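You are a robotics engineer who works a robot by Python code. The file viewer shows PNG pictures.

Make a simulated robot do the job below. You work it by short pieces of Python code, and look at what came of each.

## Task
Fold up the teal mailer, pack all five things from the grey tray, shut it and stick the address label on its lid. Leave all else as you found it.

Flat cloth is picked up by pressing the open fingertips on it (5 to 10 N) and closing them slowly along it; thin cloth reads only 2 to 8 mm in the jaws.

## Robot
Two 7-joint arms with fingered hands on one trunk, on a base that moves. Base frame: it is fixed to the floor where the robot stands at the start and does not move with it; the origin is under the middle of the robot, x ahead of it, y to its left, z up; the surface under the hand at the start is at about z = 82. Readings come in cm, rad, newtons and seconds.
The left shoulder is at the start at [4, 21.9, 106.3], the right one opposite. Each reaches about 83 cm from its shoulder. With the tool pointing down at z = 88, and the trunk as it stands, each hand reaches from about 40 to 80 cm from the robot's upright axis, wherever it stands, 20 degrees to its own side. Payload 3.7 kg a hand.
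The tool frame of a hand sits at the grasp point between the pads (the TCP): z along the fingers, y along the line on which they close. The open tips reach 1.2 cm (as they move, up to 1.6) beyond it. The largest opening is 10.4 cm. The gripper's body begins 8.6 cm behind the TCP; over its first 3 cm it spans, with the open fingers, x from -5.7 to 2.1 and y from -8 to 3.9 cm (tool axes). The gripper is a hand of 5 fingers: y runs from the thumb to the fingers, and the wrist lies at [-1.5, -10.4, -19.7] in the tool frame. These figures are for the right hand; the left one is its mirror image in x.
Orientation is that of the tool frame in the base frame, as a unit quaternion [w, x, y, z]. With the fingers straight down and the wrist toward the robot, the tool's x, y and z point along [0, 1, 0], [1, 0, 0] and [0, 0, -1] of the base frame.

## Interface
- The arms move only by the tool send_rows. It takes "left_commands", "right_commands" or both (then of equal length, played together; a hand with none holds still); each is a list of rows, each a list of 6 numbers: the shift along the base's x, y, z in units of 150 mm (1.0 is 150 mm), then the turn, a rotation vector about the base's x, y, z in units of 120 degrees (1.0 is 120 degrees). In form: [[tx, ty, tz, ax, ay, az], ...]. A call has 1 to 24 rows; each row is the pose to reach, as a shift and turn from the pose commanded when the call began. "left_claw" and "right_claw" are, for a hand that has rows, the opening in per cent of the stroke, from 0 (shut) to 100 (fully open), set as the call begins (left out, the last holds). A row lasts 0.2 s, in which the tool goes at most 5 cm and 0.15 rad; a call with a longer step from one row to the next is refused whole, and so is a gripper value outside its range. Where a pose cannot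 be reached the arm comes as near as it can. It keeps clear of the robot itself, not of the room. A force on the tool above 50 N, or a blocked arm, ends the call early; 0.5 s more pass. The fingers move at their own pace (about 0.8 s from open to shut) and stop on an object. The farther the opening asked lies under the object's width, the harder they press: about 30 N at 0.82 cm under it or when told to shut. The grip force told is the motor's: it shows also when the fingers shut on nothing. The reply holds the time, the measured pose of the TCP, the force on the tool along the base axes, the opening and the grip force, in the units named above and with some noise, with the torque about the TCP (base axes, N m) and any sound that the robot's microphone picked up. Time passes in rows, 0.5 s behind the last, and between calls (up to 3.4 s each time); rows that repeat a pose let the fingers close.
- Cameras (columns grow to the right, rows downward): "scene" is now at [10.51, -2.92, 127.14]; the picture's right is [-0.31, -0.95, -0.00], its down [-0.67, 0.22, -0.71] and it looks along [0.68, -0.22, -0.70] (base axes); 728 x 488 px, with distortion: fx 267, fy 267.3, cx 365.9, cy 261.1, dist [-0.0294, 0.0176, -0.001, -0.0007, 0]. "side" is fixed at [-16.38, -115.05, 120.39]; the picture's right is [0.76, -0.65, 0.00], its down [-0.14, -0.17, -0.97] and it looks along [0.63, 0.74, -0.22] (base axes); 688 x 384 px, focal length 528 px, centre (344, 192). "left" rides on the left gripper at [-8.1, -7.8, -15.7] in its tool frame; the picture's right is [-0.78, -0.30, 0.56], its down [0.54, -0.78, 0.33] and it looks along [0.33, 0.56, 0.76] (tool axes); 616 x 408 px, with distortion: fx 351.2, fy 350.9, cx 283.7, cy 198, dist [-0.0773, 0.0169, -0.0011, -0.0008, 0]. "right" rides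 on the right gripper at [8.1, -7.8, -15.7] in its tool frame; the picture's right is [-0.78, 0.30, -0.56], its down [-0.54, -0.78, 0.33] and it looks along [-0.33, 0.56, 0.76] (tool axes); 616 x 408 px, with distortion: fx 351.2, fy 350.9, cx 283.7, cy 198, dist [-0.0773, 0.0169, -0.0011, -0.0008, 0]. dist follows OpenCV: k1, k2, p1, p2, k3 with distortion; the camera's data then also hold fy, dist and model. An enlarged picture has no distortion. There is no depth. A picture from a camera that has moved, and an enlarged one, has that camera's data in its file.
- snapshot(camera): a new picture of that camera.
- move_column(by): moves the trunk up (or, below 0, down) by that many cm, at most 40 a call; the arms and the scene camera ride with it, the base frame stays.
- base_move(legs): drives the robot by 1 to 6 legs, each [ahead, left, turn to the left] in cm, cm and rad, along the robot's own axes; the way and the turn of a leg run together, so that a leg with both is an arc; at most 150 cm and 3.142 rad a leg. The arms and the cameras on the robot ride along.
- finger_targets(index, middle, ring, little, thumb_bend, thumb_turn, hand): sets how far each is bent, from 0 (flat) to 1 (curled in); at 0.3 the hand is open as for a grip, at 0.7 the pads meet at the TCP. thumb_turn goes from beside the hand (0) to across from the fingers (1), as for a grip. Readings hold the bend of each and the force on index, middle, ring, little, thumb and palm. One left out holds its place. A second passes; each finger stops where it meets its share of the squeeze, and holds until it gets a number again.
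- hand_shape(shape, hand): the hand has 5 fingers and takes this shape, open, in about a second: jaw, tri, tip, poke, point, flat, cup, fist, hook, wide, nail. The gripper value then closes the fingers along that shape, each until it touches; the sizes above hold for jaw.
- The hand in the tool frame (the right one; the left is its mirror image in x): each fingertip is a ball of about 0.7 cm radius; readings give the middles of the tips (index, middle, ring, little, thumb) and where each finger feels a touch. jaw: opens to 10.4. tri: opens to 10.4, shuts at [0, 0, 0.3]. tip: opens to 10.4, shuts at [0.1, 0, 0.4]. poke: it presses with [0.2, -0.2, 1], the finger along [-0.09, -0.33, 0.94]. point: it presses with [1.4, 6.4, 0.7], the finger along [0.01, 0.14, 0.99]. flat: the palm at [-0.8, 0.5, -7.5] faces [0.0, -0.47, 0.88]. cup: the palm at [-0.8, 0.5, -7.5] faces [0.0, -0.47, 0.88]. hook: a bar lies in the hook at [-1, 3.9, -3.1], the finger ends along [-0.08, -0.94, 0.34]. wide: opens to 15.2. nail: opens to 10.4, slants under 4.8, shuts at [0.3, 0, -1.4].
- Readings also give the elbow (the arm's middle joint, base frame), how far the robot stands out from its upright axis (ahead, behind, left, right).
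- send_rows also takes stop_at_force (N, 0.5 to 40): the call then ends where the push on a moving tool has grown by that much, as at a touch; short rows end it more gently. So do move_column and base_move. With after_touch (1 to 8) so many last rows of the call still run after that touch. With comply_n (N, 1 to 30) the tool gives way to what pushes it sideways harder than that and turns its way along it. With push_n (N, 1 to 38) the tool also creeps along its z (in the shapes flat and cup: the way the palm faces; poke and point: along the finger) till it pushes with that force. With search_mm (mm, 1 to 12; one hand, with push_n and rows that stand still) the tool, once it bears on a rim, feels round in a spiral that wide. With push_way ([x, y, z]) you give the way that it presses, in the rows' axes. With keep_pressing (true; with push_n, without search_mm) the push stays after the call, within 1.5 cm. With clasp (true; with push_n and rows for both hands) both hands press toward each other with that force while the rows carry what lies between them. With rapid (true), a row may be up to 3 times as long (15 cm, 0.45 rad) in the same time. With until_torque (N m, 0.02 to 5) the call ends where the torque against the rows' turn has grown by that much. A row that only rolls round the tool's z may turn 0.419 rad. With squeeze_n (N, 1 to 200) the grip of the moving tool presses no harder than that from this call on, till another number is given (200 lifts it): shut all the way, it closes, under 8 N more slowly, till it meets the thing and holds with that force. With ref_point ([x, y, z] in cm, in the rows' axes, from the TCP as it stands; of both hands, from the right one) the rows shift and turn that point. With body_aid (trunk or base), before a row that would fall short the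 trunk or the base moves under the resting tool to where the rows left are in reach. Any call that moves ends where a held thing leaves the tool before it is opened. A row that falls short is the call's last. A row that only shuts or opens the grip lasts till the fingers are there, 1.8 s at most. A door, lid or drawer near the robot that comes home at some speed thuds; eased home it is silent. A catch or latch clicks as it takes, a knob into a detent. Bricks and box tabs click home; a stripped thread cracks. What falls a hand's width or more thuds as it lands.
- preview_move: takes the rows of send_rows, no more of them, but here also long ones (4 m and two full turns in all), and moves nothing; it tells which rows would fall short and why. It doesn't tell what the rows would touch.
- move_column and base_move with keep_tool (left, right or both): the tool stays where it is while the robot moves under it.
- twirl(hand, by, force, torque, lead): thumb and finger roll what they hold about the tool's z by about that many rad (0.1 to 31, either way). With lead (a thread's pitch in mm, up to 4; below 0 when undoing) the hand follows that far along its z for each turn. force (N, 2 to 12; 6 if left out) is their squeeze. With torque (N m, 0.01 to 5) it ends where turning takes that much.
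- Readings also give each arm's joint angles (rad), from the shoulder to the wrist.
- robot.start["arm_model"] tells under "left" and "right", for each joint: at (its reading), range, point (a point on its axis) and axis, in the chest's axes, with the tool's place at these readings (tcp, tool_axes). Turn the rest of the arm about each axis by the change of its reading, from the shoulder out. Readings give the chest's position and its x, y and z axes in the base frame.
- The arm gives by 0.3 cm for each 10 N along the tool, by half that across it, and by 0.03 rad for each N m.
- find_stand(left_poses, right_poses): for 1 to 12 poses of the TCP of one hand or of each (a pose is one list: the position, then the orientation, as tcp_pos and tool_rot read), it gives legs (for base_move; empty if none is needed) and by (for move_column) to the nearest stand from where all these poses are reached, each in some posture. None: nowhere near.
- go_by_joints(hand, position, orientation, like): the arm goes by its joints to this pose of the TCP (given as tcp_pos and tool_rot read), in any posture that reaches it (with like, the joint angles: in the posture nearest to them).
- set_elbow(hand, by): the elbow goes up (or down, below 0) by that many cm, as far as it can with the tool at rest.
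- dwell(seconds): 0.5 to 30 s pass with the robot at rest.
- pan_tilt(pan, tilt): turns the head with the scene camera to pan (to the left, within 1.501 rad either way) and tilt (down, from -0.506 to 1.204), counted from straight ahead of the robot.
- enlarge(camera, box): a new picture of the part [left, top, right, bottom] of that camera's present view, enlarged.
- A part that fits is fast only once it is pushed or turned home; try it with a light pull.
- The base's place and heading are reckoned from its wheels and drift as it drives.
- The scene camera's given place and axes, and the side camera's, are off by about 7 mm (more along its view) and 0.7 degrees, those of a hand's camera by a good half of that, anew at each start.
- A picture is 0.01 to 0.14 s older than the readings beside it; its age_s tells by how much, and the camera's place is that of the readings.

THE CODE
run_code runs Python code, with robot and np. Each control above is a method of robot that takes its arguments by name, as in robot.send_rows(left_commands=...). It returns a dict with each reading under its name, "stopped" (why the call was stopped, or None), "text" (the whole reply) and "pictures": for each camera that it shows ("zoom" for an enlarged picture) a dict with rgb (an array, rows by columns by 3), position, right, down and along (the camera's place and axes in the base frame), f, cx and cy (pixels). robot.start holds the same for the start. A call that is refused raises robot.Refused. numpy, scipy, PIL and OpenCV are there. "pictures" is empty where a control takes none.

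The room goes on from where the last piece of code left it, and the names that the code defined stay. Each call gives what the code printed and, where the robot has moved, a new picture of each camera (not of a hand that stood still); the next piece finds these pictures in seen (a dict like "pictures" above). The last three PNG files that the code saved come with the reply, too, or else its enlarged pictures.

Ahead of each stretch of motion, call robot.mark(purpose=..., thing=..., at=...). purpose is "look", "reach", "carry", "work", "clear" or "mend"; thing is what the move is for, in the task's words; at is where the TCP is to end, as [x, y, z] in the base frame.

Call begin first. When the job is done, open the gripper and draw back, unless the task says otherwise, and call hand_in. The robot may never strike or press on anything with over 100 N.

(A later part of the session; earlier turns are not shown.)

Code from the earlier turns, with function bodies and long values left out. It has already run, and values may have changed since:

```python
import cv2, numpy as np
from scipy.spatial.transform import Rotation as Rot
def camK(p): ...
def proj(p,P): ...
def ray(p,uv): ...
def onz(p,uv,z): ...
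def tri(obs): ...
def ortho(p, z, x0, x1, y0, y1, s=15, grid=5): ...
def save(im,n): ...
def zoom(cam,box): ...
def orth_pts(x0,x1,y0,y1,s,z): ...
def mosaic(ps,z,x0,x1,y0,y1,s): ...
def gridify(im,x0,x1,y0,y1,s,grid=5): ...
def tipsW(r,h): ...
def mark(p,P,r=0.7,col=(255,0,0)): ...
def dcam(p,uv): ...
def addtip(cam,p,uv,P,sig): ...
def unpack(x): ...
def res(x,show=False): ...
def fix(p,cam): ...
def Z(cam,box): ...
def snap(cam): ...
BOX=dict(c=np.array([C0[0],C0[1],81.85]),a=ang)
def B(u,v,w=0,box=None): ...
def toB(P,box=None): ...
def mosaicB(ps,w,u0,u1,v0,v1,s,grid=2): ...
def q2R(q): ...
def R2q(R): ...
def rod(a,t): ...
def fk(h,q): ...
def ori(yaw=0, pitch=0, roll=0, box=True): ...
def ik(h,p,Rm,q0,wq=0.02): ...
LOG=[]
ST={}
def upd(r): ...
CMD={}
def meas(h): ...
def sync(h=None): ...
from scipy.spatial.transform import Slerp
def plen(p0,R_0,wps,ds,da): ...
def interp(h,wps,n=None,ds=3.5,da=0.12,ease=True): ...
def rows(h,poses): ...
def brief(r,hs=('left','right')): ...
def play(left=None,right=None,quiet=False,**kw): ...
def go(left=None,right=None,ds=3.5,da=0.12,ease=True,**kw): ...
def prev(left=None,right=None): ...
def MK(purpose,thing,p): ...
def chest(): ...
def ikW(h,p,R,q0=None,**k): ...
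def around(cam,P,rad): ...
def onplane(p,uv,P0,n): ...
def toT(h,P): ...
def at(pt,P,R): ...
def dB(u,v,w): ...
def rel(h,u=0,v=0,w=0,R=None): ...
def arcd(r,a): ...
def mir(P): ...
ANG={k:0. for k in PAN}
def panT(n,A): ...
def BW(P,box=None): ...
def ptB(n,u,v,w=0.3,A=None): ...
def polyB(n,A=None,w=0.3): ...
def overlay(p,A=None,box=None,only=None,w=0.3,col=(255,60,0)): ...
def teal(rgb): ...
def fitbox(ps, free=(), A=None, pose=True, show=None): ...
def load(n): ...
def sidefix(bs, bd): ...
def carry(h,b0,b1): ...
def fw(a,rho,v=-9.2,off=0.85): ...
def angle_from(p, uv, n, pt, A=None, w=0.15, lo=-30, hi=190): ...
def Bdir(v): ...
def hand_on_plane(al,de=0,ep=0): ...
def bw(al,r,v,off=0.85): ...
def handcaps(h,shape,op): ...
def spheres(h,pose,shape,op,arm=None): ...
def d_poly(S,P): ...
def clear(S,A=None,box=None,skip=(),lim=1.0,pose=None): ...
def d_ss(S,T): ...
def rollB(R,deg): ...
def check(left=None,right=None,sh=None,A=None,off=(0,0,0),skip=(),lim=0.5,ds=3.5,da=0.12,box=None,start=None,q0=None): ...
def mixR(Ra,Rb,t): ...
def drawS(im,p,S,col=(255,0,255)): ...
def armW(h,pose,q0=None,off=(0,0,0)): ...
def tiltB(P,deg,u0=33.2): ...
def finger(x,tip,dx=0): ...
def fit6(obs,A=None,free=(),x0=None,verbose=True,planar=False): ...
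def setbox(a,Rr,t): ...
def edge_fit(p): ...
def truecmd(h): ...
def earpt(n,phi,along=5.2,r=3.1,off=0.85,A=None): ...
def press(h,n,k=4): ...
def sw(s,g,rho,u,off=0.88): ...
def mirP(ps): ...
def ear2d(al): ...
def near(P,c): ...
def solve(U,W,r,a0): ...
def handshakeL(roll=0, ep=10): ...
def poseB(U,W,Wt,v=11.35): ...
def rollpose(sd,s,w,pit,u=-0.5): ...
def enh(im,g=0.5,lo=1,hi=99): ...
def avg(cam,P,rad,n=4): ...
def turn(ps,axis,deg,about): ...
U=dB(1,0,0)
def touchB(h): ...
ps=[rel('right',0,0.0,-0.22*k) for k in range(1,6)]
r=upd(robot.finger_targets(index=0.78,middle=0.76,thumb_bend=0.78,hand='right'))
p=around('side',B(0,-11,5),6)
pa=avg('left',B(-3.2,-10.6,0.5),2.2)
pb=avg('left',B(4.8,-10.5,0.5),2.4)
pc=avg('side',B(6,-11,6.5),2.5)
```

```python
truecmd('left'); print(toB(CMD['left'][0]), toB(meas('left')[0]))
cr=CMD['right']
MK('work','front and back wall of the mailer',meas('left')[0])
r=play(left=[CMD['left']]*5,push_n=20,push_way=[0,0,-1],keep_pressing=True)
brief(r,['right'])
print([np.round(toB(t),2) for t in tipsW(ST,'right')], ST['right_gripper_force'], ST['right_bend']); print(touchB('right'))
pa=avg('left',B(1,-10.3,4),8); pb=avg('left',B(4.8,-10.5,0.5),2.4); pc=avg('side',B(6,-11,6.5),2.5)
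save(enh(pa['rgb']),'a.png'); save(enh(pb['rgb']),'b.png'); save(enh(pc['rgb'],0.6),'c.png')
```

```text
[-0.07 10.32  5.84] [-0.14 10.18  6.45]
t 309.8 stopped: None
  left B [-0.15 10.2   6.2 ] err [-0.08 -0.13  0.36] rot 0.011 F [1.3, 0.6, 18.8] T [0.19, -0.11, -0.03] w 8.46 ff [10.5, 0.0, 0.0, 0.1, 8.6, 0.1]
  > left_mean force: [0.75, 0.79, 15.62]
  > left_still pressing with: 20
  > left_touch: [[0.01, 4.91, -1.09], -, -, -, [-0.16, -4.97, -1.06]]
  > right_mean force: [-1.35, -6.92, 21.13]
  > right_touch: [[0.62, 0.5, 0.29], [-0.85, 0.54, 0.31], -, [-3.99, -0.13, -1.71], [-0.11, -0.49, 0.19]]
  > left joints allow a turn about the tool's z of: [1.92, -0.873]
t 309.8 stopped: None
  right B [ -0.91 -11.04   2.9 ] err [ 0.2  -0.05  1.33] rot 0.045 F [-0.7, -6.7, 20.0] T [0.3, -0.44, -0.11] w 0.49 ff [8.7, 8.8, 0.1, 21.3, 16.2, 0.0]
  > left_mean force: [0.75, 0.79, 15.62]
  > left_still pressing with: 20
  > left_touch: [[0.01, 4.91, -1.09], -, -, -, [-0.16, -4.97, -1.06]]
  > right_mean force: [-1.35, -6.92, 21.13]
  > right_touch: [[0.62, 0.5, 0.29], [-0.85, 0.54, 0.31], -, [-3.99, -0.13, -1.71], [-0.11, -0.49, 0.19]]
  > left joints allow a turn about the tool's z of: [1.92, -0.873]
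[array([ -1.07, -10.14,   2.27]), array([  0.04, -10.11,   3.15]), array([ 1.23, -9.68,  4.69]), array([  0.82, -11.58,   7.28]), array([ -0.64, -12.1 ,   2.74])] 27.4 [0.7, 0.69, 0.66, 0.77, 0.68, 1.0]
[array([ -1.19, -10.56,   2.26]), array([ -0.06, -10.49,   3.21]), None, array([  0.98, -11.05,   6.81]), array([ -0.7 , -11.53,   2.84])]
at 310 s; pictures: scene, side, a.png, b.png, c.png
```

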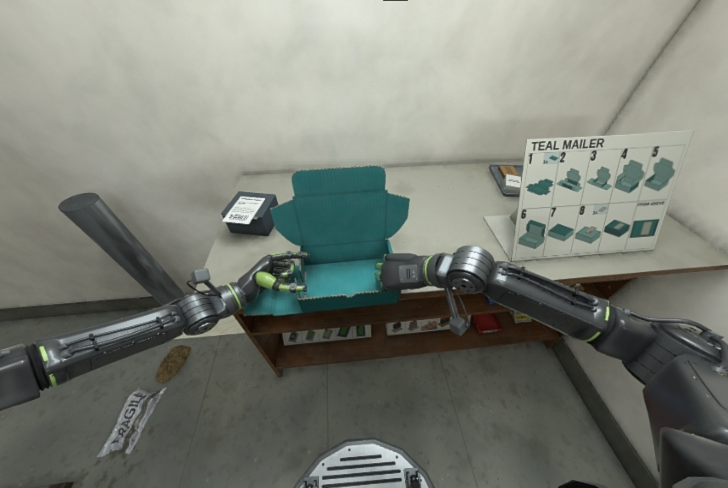

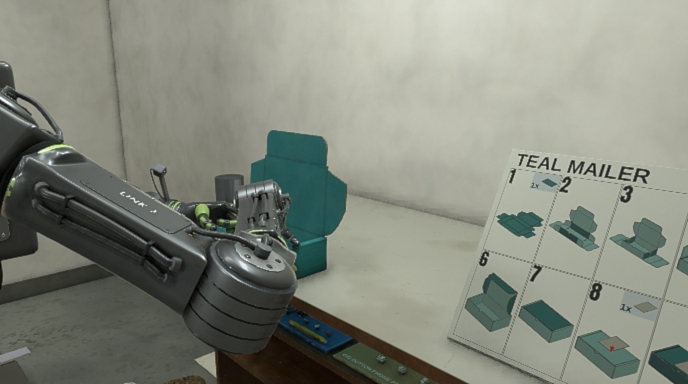

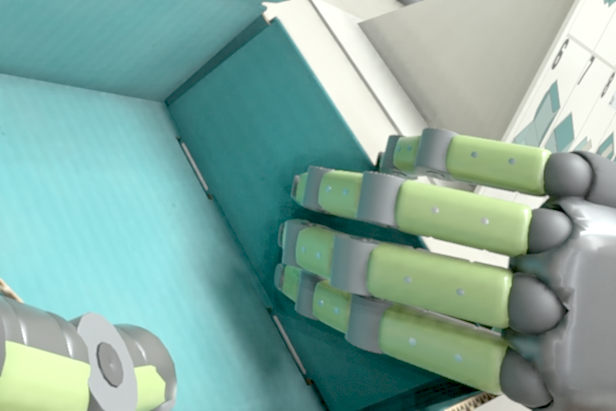

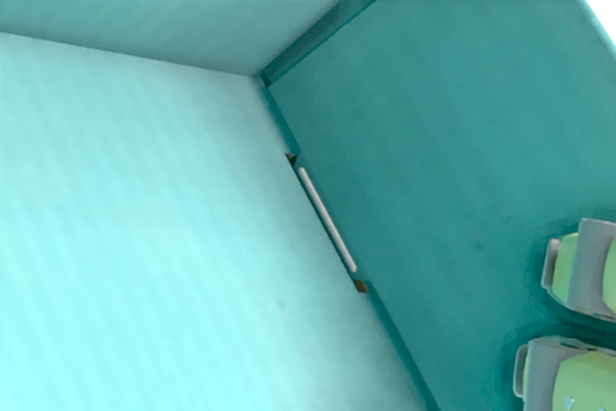

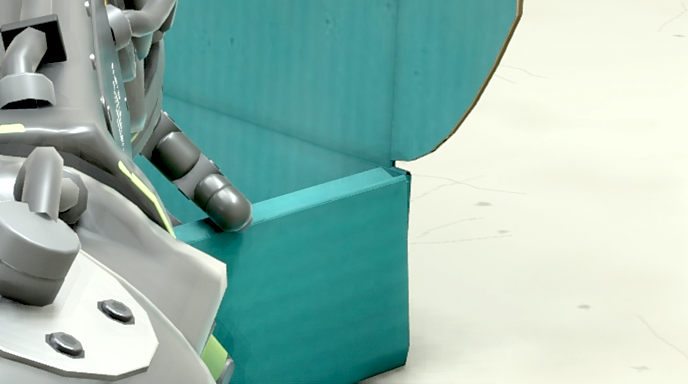

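```python
c=B(-1.0,-11.5,1.5)
ps=[turn(CMD['right'],U,-0.9*k,c) for k in range(1,7)]
ps=[(p+dB(0,-0.03*(k+1),-0.14*(k+1)),R) for k,(p,R) in enumerate(ps)]
MK('work','right side wall of the mailer',meas('right')[0]-[0,0,0.3])
r=play(right=ps,stop_at_force=18)
print([np.round(toB(t),2) for t in tipsW(ST,'right')], ST['right_gripper_force'], ST['right_bend']); print(touchB('right'))
pa=avg('left',B(1,-10.3,4),8); pb=avg('left',B(4.8,-10.5,0.5),2.4); pc=avg('side',B(6,-11,6.5),2.5)
save(enh(pa['rgb']),'a.png'); save(enh(pb['rgb']),'b.png'); save(enh(pc['rgb'],0.6),'c.png')
```

```text
t 311.4 stopped: None
  right B [ -0.74 -11.05   2.84] err [0.37 0.12 2.16] rot 0.050 F [0.8, -9.1, 35.1] T [0.63, -0.23, -0.23] w 0.5 ff [11.5, 10.6, 0.1, 28.9, 16.5, 0.0]
  > left_still pressing with: 20
  > left_touch: [[0.02, 4.82, -1.06], -, -, -, [-0.19, -4.93, -0.95]]
  > right_touch: [[0.59, 0.6, 0.3], [-0.92, 0.5, 0.39], -, [-4.06, -0.28, -1.83], [-0.07, -0.38, 0.21]]
  > right joints allow a turn about the tool's z of: [1.92, -3.665]
[array([ -1.02, -10.08,   2.07]), array([ 0.14, -9.98,  3.12]), array([ 1.41, -9.56,  4.52]), array([  0.96, -11.39,   7.47]), array([ -0.46, -11.96,   2.81])] 33.6 [0.69, 0.68, 0.66, 0.78, 0.68, 1.0]
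[array([ -0.99, -10.52,   2.17]), array([  0.21, -10.52,   3.09]), None, array([  1.14, -10.9 ,   6.88]), array([ -0.55, -11.44,   2.77])]
at 311 s; pictures: scene, right, side, a.png, b.png, c.png
```

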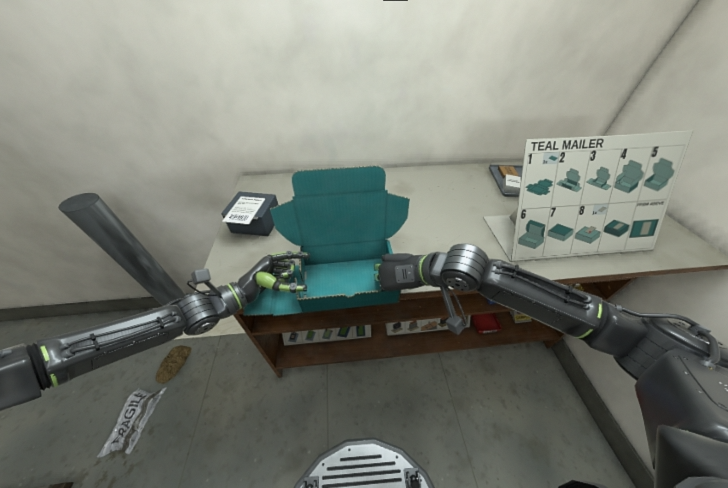

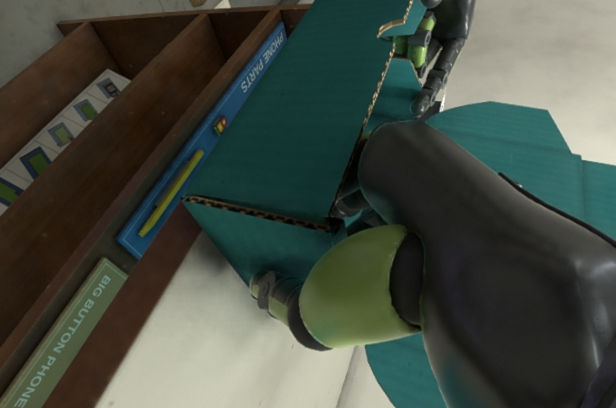

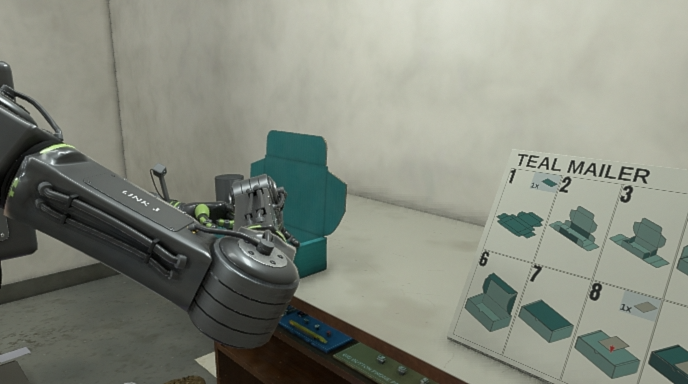

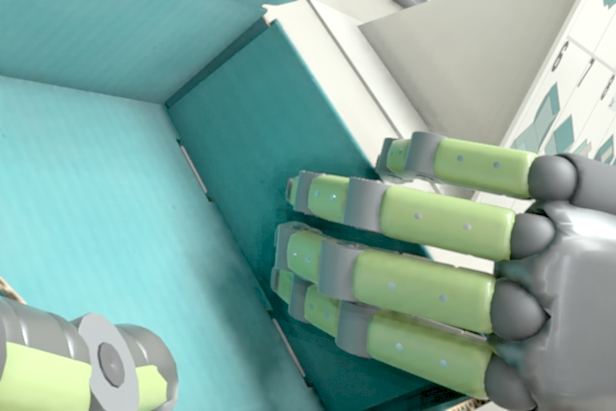

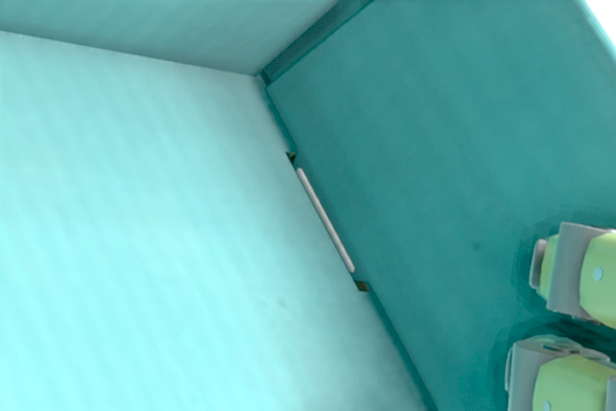

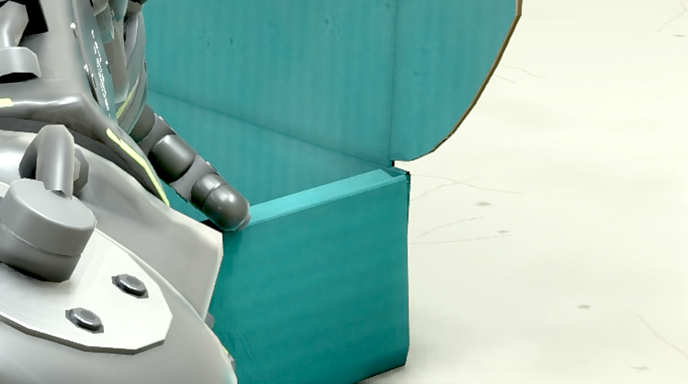

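```python
for i,L in enumerate(LOG):
    t=L.get('text','')
    for l in t.split('\n'):
        if any(k in l.lower() for k in('click','sound','thud','heard','micro')): print(i,L.get('time_s'),l)
print(set(k for L in LOG for k in L))
import cv2
def crop(p,P,half,sc):
    x,y=np.ravel(proj(p,P))[:2]; im=p['rgb']; x=int(x);y=int(y)
    c=im[max(0,y-half):y+half,max(0,x-half):x+half]
    return cv2.resize(c,None,fx=sc,fy=sc,interpolation=cv2.INTER_CUBIC)
pb=avg('left',B(4.8,-10.5,0.5),2.4,12); pa=avg('left',B(-3.2,-10.6,0.5),2.2,12)
print(pb['f'])
save(enh(cv2.resize(pb['rgb'][130:320,240:420],None,fx=4.5,fy=4.5,interpolation=cv2.INTER_CUBIC),0.6),'a.png')
save(enh(cv2.resize(pa['rgb'][100:390,240:440],None,fx=3.3,fy=3.3,interpolation=cv2.INTER_CUBIC),0.6),'b.png')
pc=avg('right',B(-6.3,-11,6.3),2.5,8); save(enh(pc['rgb'],0.45),'c.png')
```

```text
{'chest axes', 'stopped in row 5 (right hand)', 'stopped', 'right_fingertips', 'stopped in row 9 (right hand)', 'right_ft_force', 'stands out', 'left_width', 'left_finger forces', 'right_shape', 'left_still pressing with', "left joints allow a turn about the tool's z of", 'right_width', 'left_fingertips', 'left_ft_force', "right joints allow a turn about the tool's z of", 'time_s', 'text', 'right_gripper_force', 'right_still pressing with', 'head pan, tilt', 'right_tcp_pos', 'trunk travel left (down, up)', 'left_shape', 'right_touch', 'stopped in row 6 (left hand)', 'left_tcp_pos', 'right_tool_rot', 'right_elbow', 'left_tool_rot', 'stopped in row 4 (right hand)', 'robot x, y, heading', 'stopped in row 6 (right hand)', 'left_touch', 'left_bend', 'left_gripper_force', 'right_mean force', 'stopped in row 2 (left hand)', 'right_torque', 'right_joint angles', 'left_mean force', 'left_torque', 'left_joint angles', 'left_elbow', 'right_bend',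 'right_finger forces', 'chest position'}
2059.5
at 311 s; pictures: a.png, b.png, c.png
```

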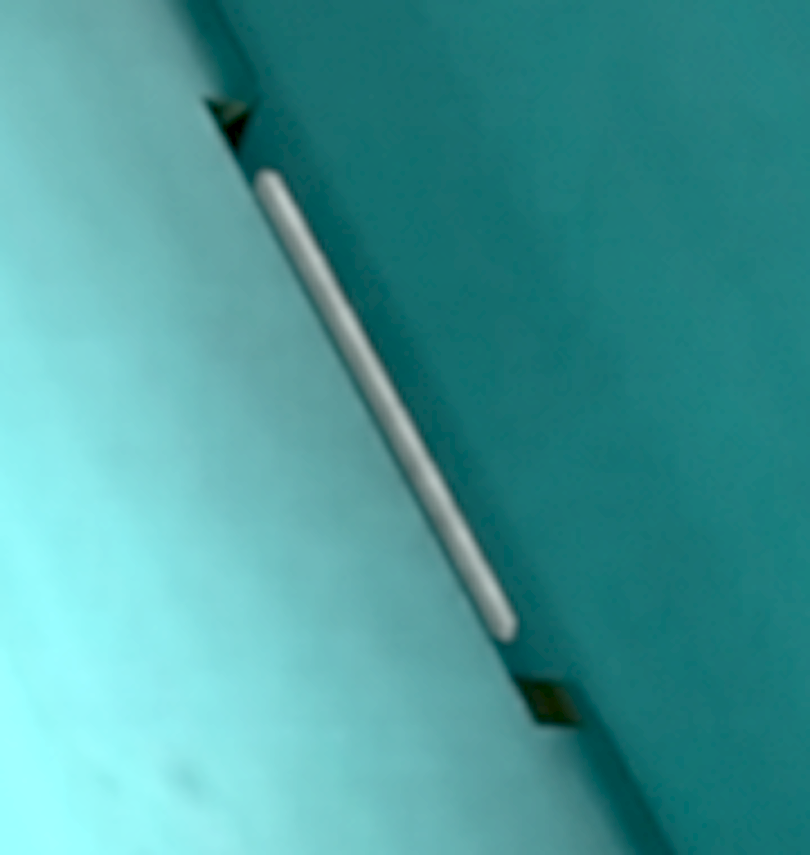

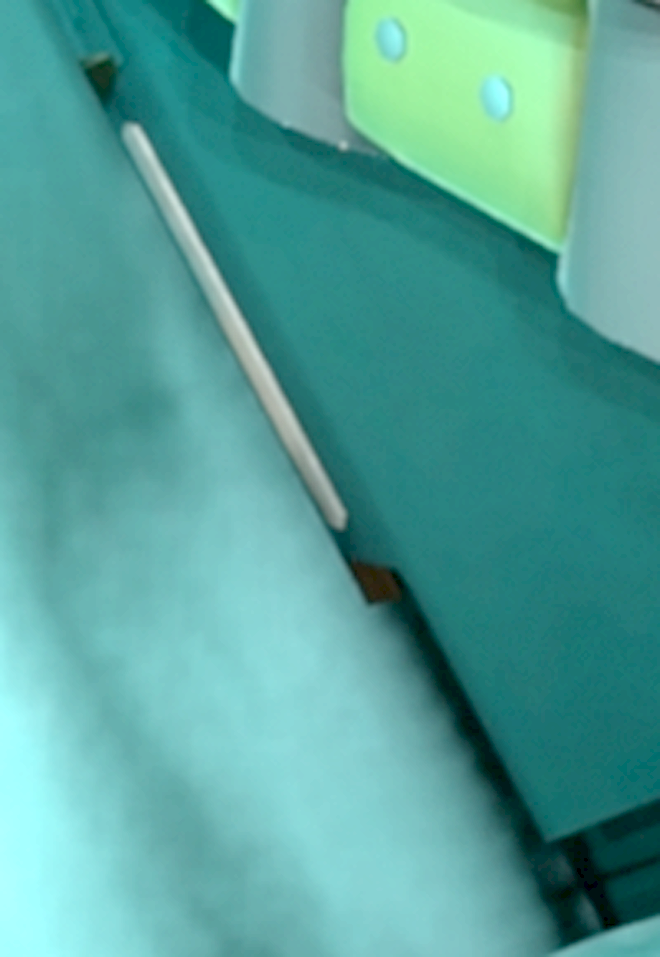

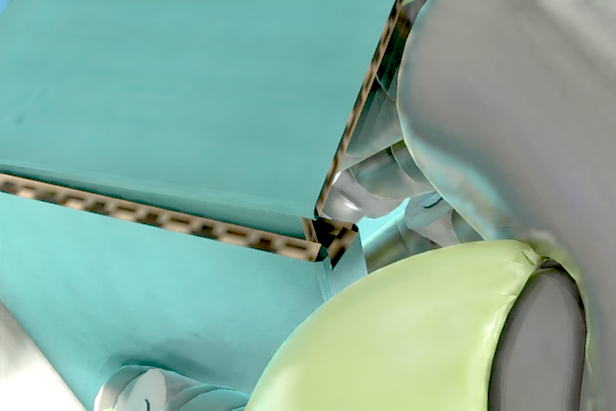

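```python
MK('work','right side wall of the mailer',meas('right')[0])
r=upd(robot.finger_targets(thumb_bend=0.635,hand='right')); brief(r,['right'])
print([np.round(toB(t),2) for t in tipsW(ST,'right')], ST['right_gripper_force'], ST['right_bend']); print(touchB('right'))
def tabs():
    pb=avg('left',B(4.8,-10.5,0.5),2.4,6)
    save(enh(cv2.resize(pb['rgb'][130:320,240:420],None,fx=3,fy=3,interpolation=cv2.INTER_CUBIC),0.6),'a.png')
    pa=avg('left',B(1,-10.3,4),8,2); save(enh(pa['rgb']),'b.png')
    pc=avg('side',B(6,-11,6.5),2.5); save(enh(pc['rgb'],0.6),'c.png')
tabs()
```

```text
t 312.6 stopped: None
  right B [ -0.72 -11.07   2.67] err [0.39 0.1  1.99] rot 0.050 F [4.2, -5.0, 32.2] T [0.36, -0.3, -0.16] w 1.3 ff [1.3, 0.9, 0.0, 32.9, 0.0, 0.0]
  > left_mean force: [0.7, 0.67, 18.65]
  > left_still pressing with: 20
  > left_touch: [[0.04, 4.78, -1.12], -, -, -, [-0.18, -4.88, -0.97]]
  > right_mean force: [1.83, -6.84, 32.22]
  > right_touch: [[0.6, 0.5, 0.4], [-0.88, 0.55, 0.44], -, [-4.02, -0.39, -1.85], -]
  > heard: click, click
[array([ -0.89, -10.03,   1.87]), array([ 0.18, -9.91,  2.92]), array([ 1.42, -9.56,  4.35]), array([  0.96, -11.46,   7.34]), array([ -0.5 , -12.55,   2.79])] 17.8 [0.67, 0.67, 0.66, 0.79, 0.63, 1.0]
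[array([ -0.91, -10.65,   1.92]), array([  0.23, -10.49,   2.85]), None, array([  1.09, -10.98,   6.73]), None]
at 313 s; pictures: scene, right, side, a.png, b.png, c.png
```

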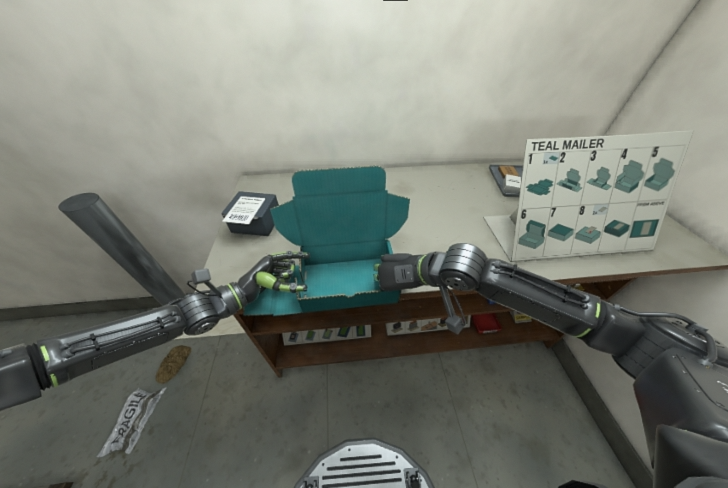

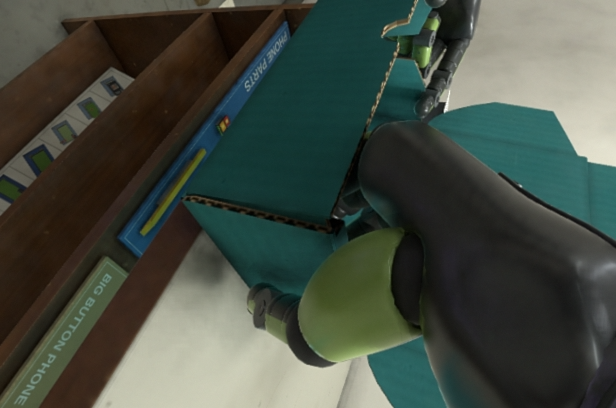

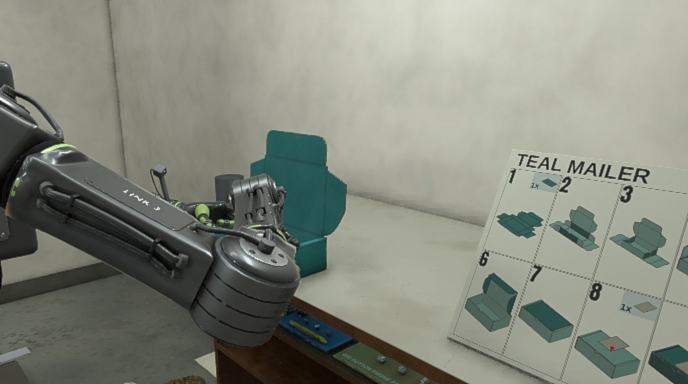

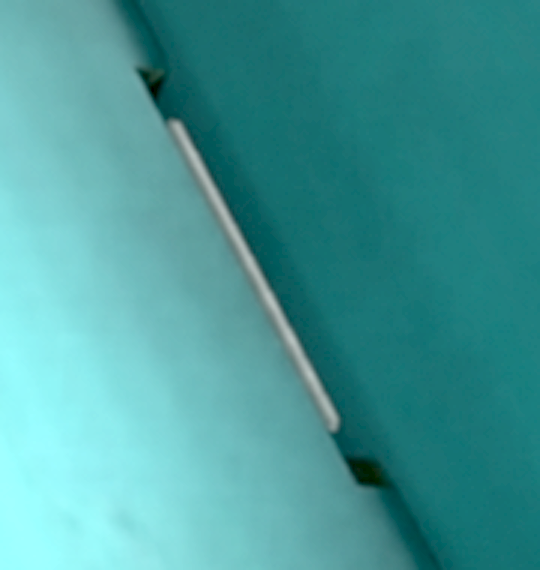

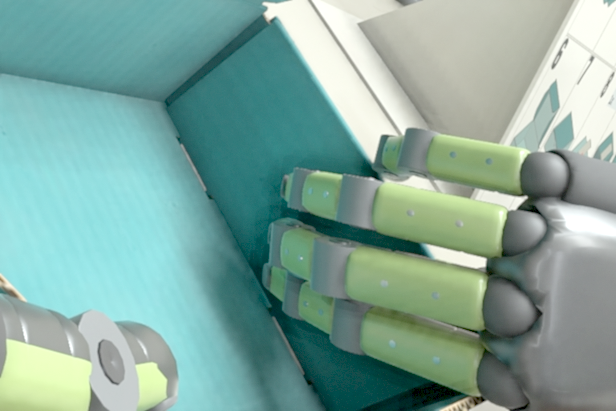

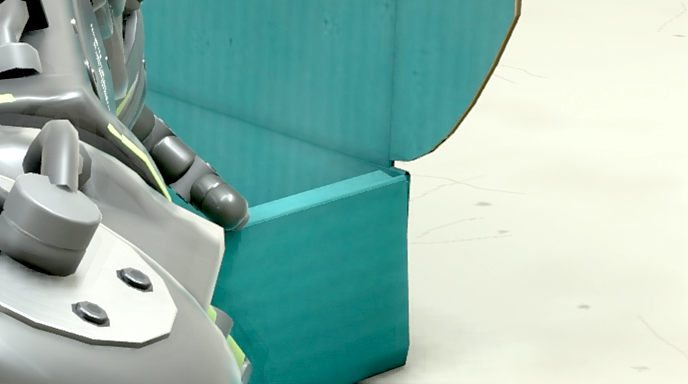

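```python
ANG.update(front=88,back=88,oR=90,sR=72,iR=108,efR=90,ebR=90)
ps_=around('scene',B(0,4,3),24)
save(overlay(ps_,ANG),'a.png'); save(overlay(snap('left'),ANG),'b.png')
```

```text
at 313 s; pictures: a.png, b.png
```

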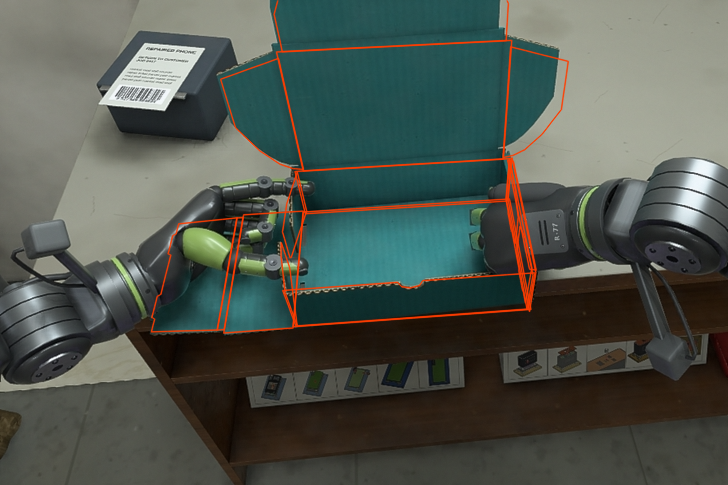

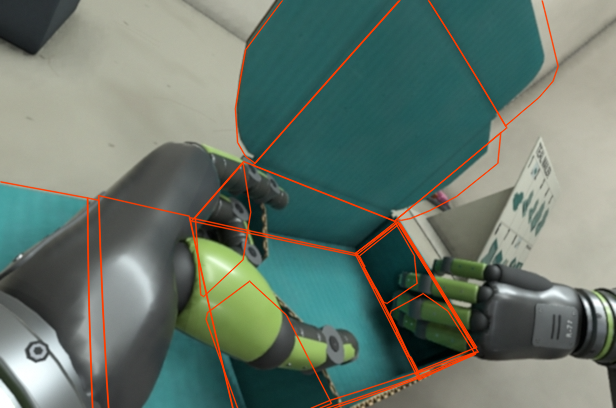

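```python
b,a=fitbox([ps_,snap('left'),around('side',B(0,0,10),22)],free=('lid','back'))
BOX.update(b); ANG.update(a)
save(overlay(ps_,ANG),'a.png'); save(overlay(snap('left'),ANG),'b.png'); save(overlay(snap('right'),ANG),'c.png')
print(toB(meas('right')[0]),toB(meas('left')[0]))
```

```text
shift [ 0.11 -0.03  0.  ] yaw 1.51 {'lid': np.float64(-0.2), 'back': np.float64(84.5)} cost 17981 12241
[ -1.06 -11.01   2.67] [-0.05 10.25  6.18]
at 313 s; pictures: a.png, b.png, c.png
```

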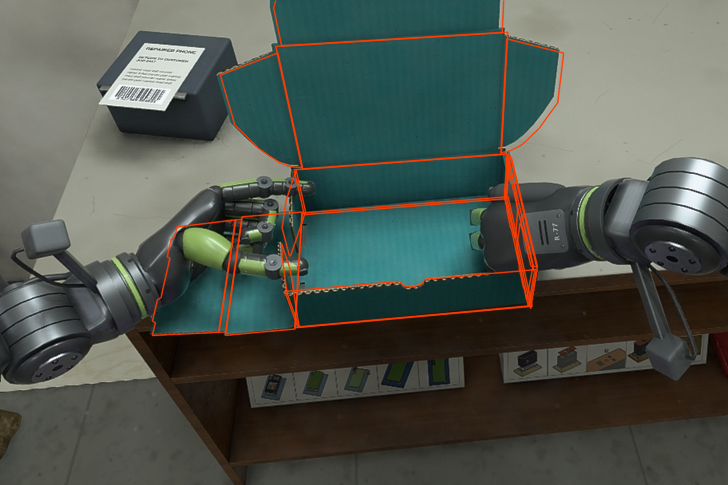

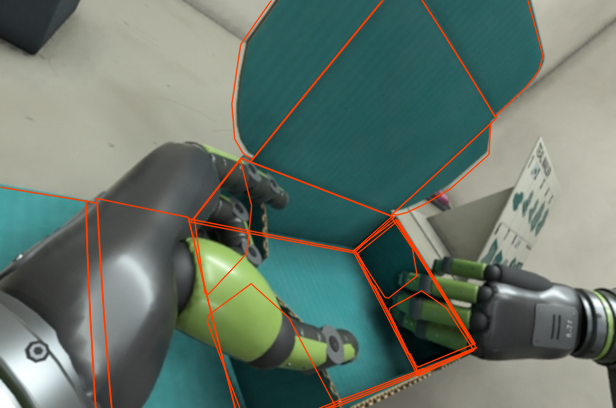

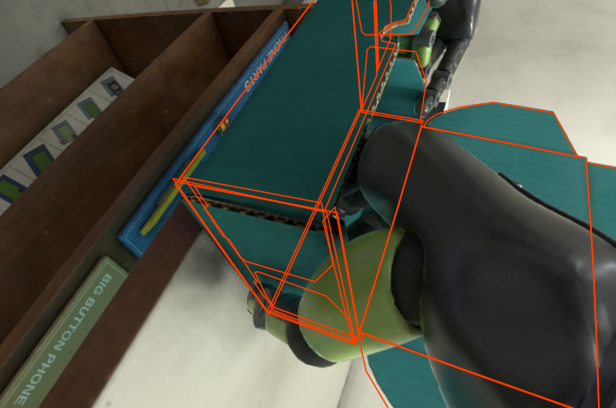

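```python
pm,Rm=meas('right'); Rh=ori(90,0)
sl=Slerp([0,1],Rot.concatenate([Rm,Rh]))
wR=[(pm+dB(0,0.05,0.3),Rm),(B(-0.9,-10.7,6.0),sl(0.3)),(B(-0.3,-9.6,9.0),sl(0.7)),(B(0.1,-6.0,9.2),sl(0.95)),(B(0.2,-3.8,7.0),Rh),(B(0.2,-3.3,1.9),Rh)]
check(right=wR,sh={'right':('jaw',55),'left':('tip',83)},start={'right':(pm,Rm)},ds=2.0)
```

```text
rows 12 margins {'left': 0.83, 'right': 0.52} {('right', 'card'): (24.8, 10), ('right', 'table'): (0.8, 11), 'LR': (6.9, 11), ('right', 'base'): (0.5, (-1.0, 4.0, 0.0), 11)}
at 313 s; pictures: none, as the robot has not moved
```

```python
sv=CMD['right']; CMD['right']=(pm,Rm); ps=interp('right',wR,None,2.0,0.1); CMD['right']=sv
ps=[(pm,Rm)]+ps
MK('reach','base of the mailer',wR[-1][0])
r=play(right=ps,right_claw=55,squeeze_n=200)
print(ST['right_shape'],[np.round(toB(t),2) for t in tipsW(ST,'right')])
r=press('right',18); brief(r,['right'])
print([np.round(toB(t),2) for t in tipsW(ST,'right')])
p=around('left',B(1,-10.3,4),8); save(enh(p['rgb']),'a.png')
p=Z('scene',[215,130,505,323]); save(p['rgb'],'b.png')
pc=avg('side',B(0,-11,5),9); save(enh(pc['rgb'],0.6),'c.png')
```

```text
t 315.8 stopped: None
  right B [ 0.14 -3.07  1.95] err [-0.06  0.23  0.05] rot 0.004 F [-0.6, 0.2, 0.1] T [0.01, 0.03, -0.01] w 5.6 ff [0.0, 0.1, 0.0, 0.1, 0.0, 0.0]
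  > left_still pressing with: 20
  > left_touch: [[-0.12, 4.78, -0.96], -, -, -, [-0.28, -4.84, -0.95]]
  > right joints allow a turn about the tool's z of: [3.84, -1.396]
jaw [array([-0.53,  0.45,  1.49]), array([1.26, 0.44, 1.51]), array([2.91, 0.53, 1.92]), array([4.52, 0.73, 3.18]), array([ 0.21, -6.75,  1.63])]
t 317.1 stopped: None
  right B [ 0.27 -3.09  1.64] err [0. 0. 0.] rot 0.000 F [-1.9, -1.1, 18.0] T [-0.23, 0.05, 0.03] w 5.79 ff [4.1, 2.8, 0.0, 0.0, 11.4, 0.2]
  > left_mean force: [-0.68, 0.27, 19.43]
  > left_still pressing with: 20
  > left_touch: [[-0.15, 4.74, -1.08], -, -, -, [-0.25, -4.9, -1.06]]
  > right_mean force: [-0.53, -1.06, 11.65]
  > right_still pressing with: 18
  > right_touch: [[0.96, 3.71, 1.18], [-0.81, 3.48, 1.19], -, -, [0.37, -4.15, 1.13]]
  > right joints allow a turn about the tool's z of: [4.014, -1.222]
[array([-0.4 ,  0.43,  1.19]), array([1.39, 0.55, 1.35]), array([3.04, 0.51, 1.65]), array([4.64, 0.72, 2.91]), array([ 0.34, -6.76,  1.31])]
at 317 s; pictures: scene, right, side, a.png, b.png, c.png
```

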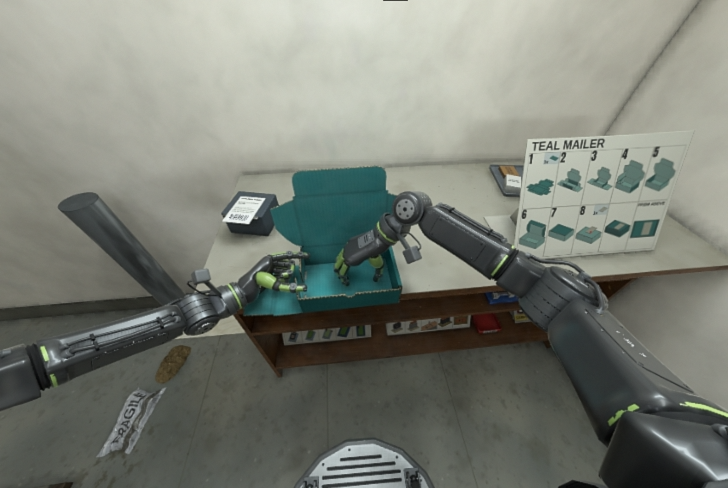

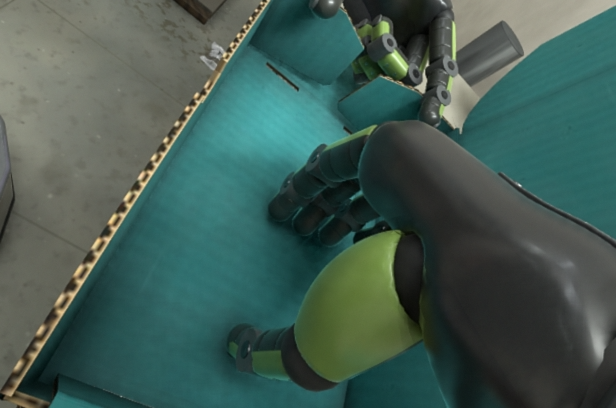

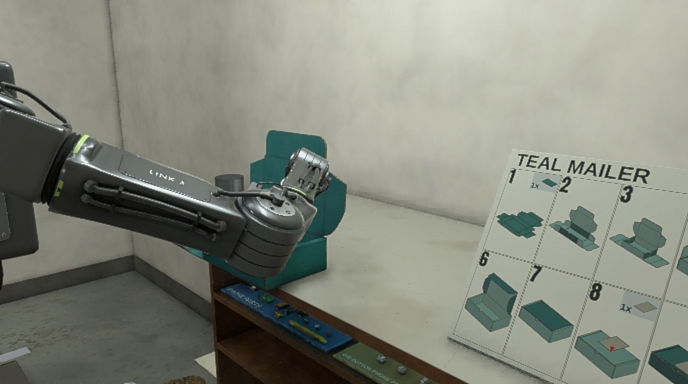

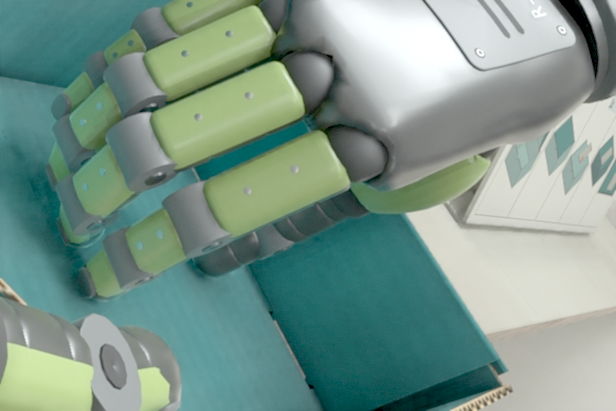

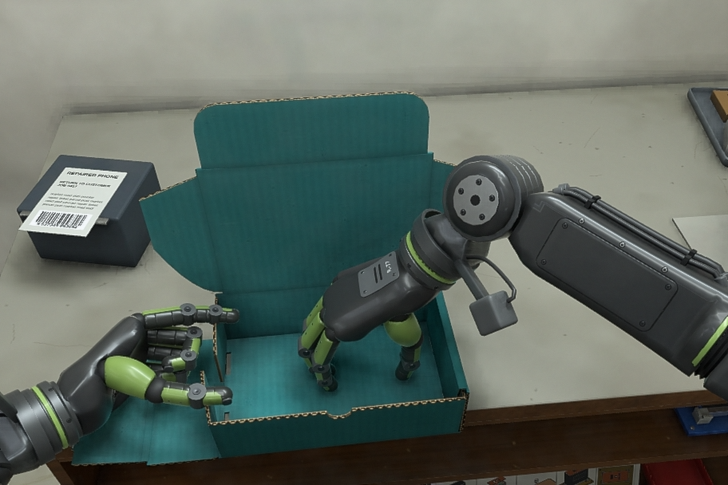

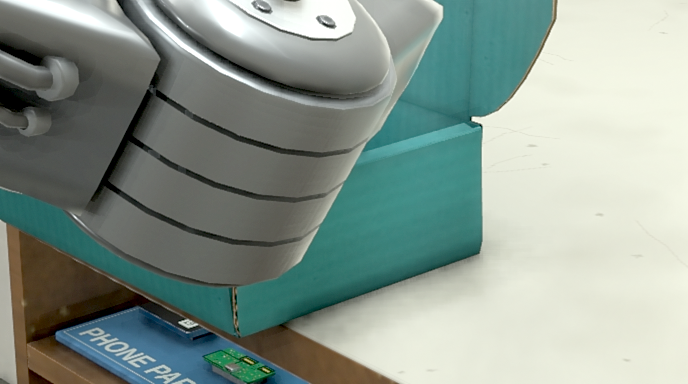

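```python
sc=snap('scene'); sd=snap('side')
print('post top',tri([(sc,(78,202)),(sd,(230,178))]))
p=around('scene',B(-4,19,0),9); save(overlay(p,ANG),'a.png'); PL=p
p=around('scene',B(0,9,4),9); save(overlay(p,ANG),'b.png')
save(overlay(snap('right'),ANG),'c.png')
```

```text
post top (array([82.73, 66.54, 79.21]), [0.03, 0.03])
at 317 s; pictures: a.png, b.png, c.png
```

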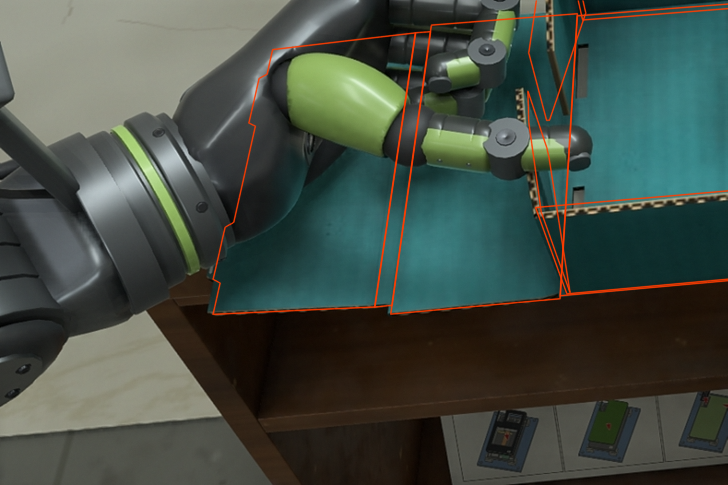

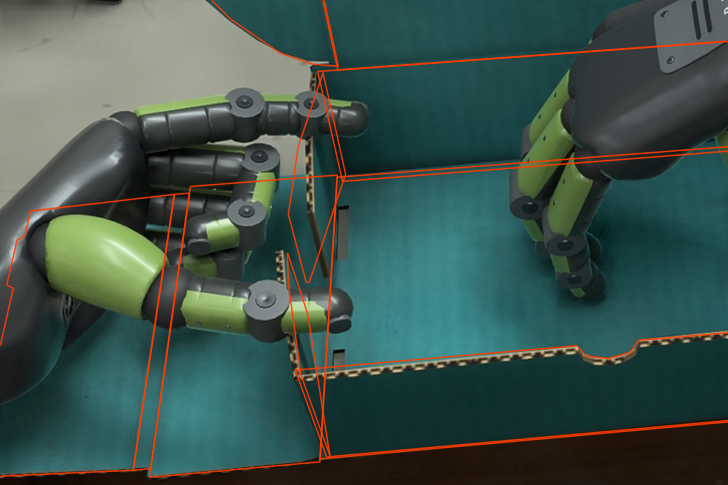

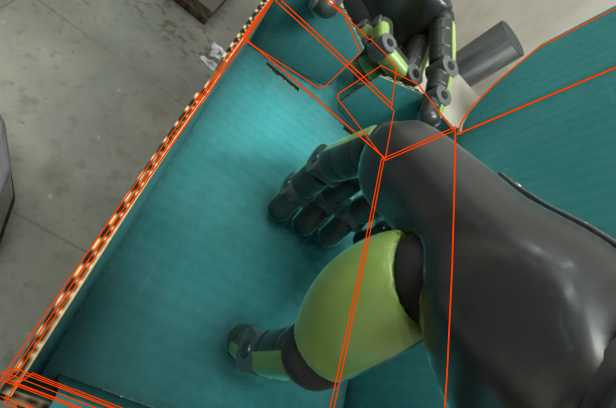

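```python
THJ=np.array([-0.07,-2.59,0.38])
def thL(P,pit,yaw=78):
    q=toB(P); return mirP(at(THJ,B(q[0],-q[1],q[2]),ori(yaw,pit)))
truecmd('left'); pm,Rm=meas('left')
pre=thL(B(-5.6,27.0,3.2),38)
sl=Slerp([0,1],Rot.concatenate([Rm,pre[1]])); print(np.degrees((pre[1]*Rm.inv()).magnitude()), toB(pre[0]))
wL=[(pm+dB(0,0.2,0.8),Rm),(B(-0.2,12.5,9.0),sl(0.04)),(B(-1.5,17.5,10.3),sl(0.35)),(B(-3.8,22.5,8.8),sl(0.72)),pre]
ANG.update(efL=82,ebL=84,front=87,back=86)
q=check(left=wL,sh={'right':('jaw',55),'left':('tip',83)},start={'left':(pm,Rm)})
hook=[thL(B(-5.55,26.4,0.4),38),thL(B(-5.5,25.7,-1.1),38),thL(B(-5.45,23.2,-1.1),38)]
q=check(left=[pre],sh={'right':('jaw',55),'left':('jaw',100)},start={'left':pre},q0=q,lim=2) if False else q
q=check(left=hook,sh={'right':('jaw',55),'left':('jaw',35)},start={'left':pre},q0=q,ds=1.5,lim=1)
arc=[thL(sw(1,g,11.8-0.6*g/88,-5.4+min(1,max(0,(g-10)/50))),38+4*g/88) for g in (3,10,20,30,40,50,60,70,80,88)]
q=check(left=arc,sh={'right':('jaw',55),'left':('jaw',35)},start={'left':hook[-1]},q0=q,skip=('oL','sL','iL'),lim=2)
```

```text
90.6022690684389 [-5.29 25.22  5.09]
rows 15 margins {'left': 0.8, 'right': 0.75} {('left', 'efL'): (0.3, (0.0, -5.0, 0.0), 0), ('left', 'card'): (54.2, 0), ('left', 'table'): (3.7, 0), 'LR': (7.9, 0)}
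rows 6 margins {'left': 1.0, 'right': 0.75} {('left', 'card'): (63.0, 5), ('left', 'table'): (1.3, 3), 'LR': (16.5, 5), ('left', 'iL'): (-0.9, (-0.0, -3.0, -1.0), 5)}
rows 7 margins {'left': 0.7, 'right': 0.76} {('left', 'card'): (53.7, 6), ('left', 'table'): (3.1, 0), 'LR': (8.7, 6)}
at 317 s; pictures: scene, side
```

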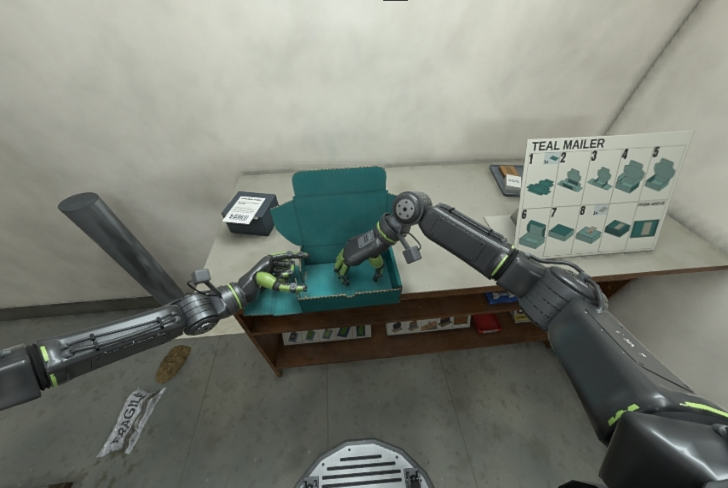

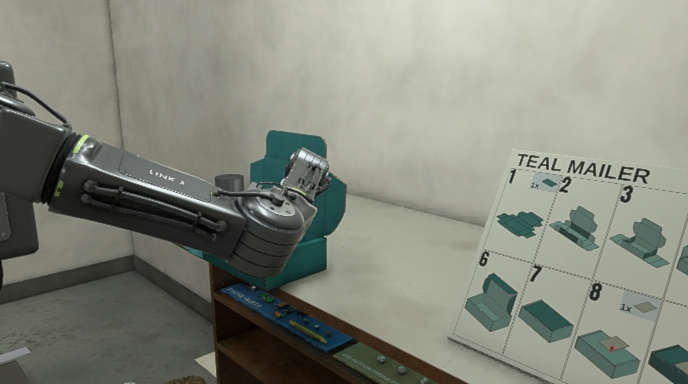

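```python
sv=CMD['left']; CMD['left']=(pm,Rm); ps=interp('left',wL,None,3.0,0.125); CMD['left']=sv
ps=[(pm,Rm)]+ps
MK('reach','left side flap of the mailer',hook[-1][0])
r=play(left=ps)
r=upd(robot.hand_shape(shape='jaw',hand='left')); brief(r)
p=around('scene',B(-4,19,0),9); save(overlay(p,ANG),'a.png'); PL=p
p=around('scene',B(0,9,4),9); save(overlay(p,ANG),'b.png')
save(overlay(snap('left'),ANG),'c.png')
```

```text
t 320.8 stopped: None
  left B [-5.28 25.24  4.99] err [ 0.01  0.02 -0.1 ] rot 0.016 F [1.1, -0.1, -0.1] T [0.0, -0.05, -0.02] w 8.88 ff [0.0, 0.1, 0.0, 0.0, 0.0, 0.1]
  > right_still pressing with: 18
  > right_touch: [[1.05, 3.53, 1.15], -, -, -, [0.39, -3.5, 1.11]]
  > left joints allow a turn about the tool's z of: [6.283, -4.538]
t 321.7 stopped: None
  left B [-5.29 25.23  4.99] err [-0.    0.01 -0.1 ] rot 0.018 F [-0.4, 0.2, -0.2] T [0.02, 0.0, 0.02] w 9.62 ff [0.0, 0.1, 0.0, 0.0, 0.1, 0.1]
  right B [ 0.27 -2.86  1.66] err [-0.    0.23  0.02] rot 0.004 F [0.4, -0.5, 17.7] T [-0.04, 0.15, 0.0] w 5.2 ff [8.1, 0.5, 0.0, 0.1, 9.4, 0.1]
  > right_still pressing with: 18
  > right_touch: [[0.97, 3.55, 1.16], [-0.69, 3.44, 1.25], -, -, [0.43, -3.51, 1.06]]
at 324 s; pictures: scene, right, left, side, a.png, b.png, c.png
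```

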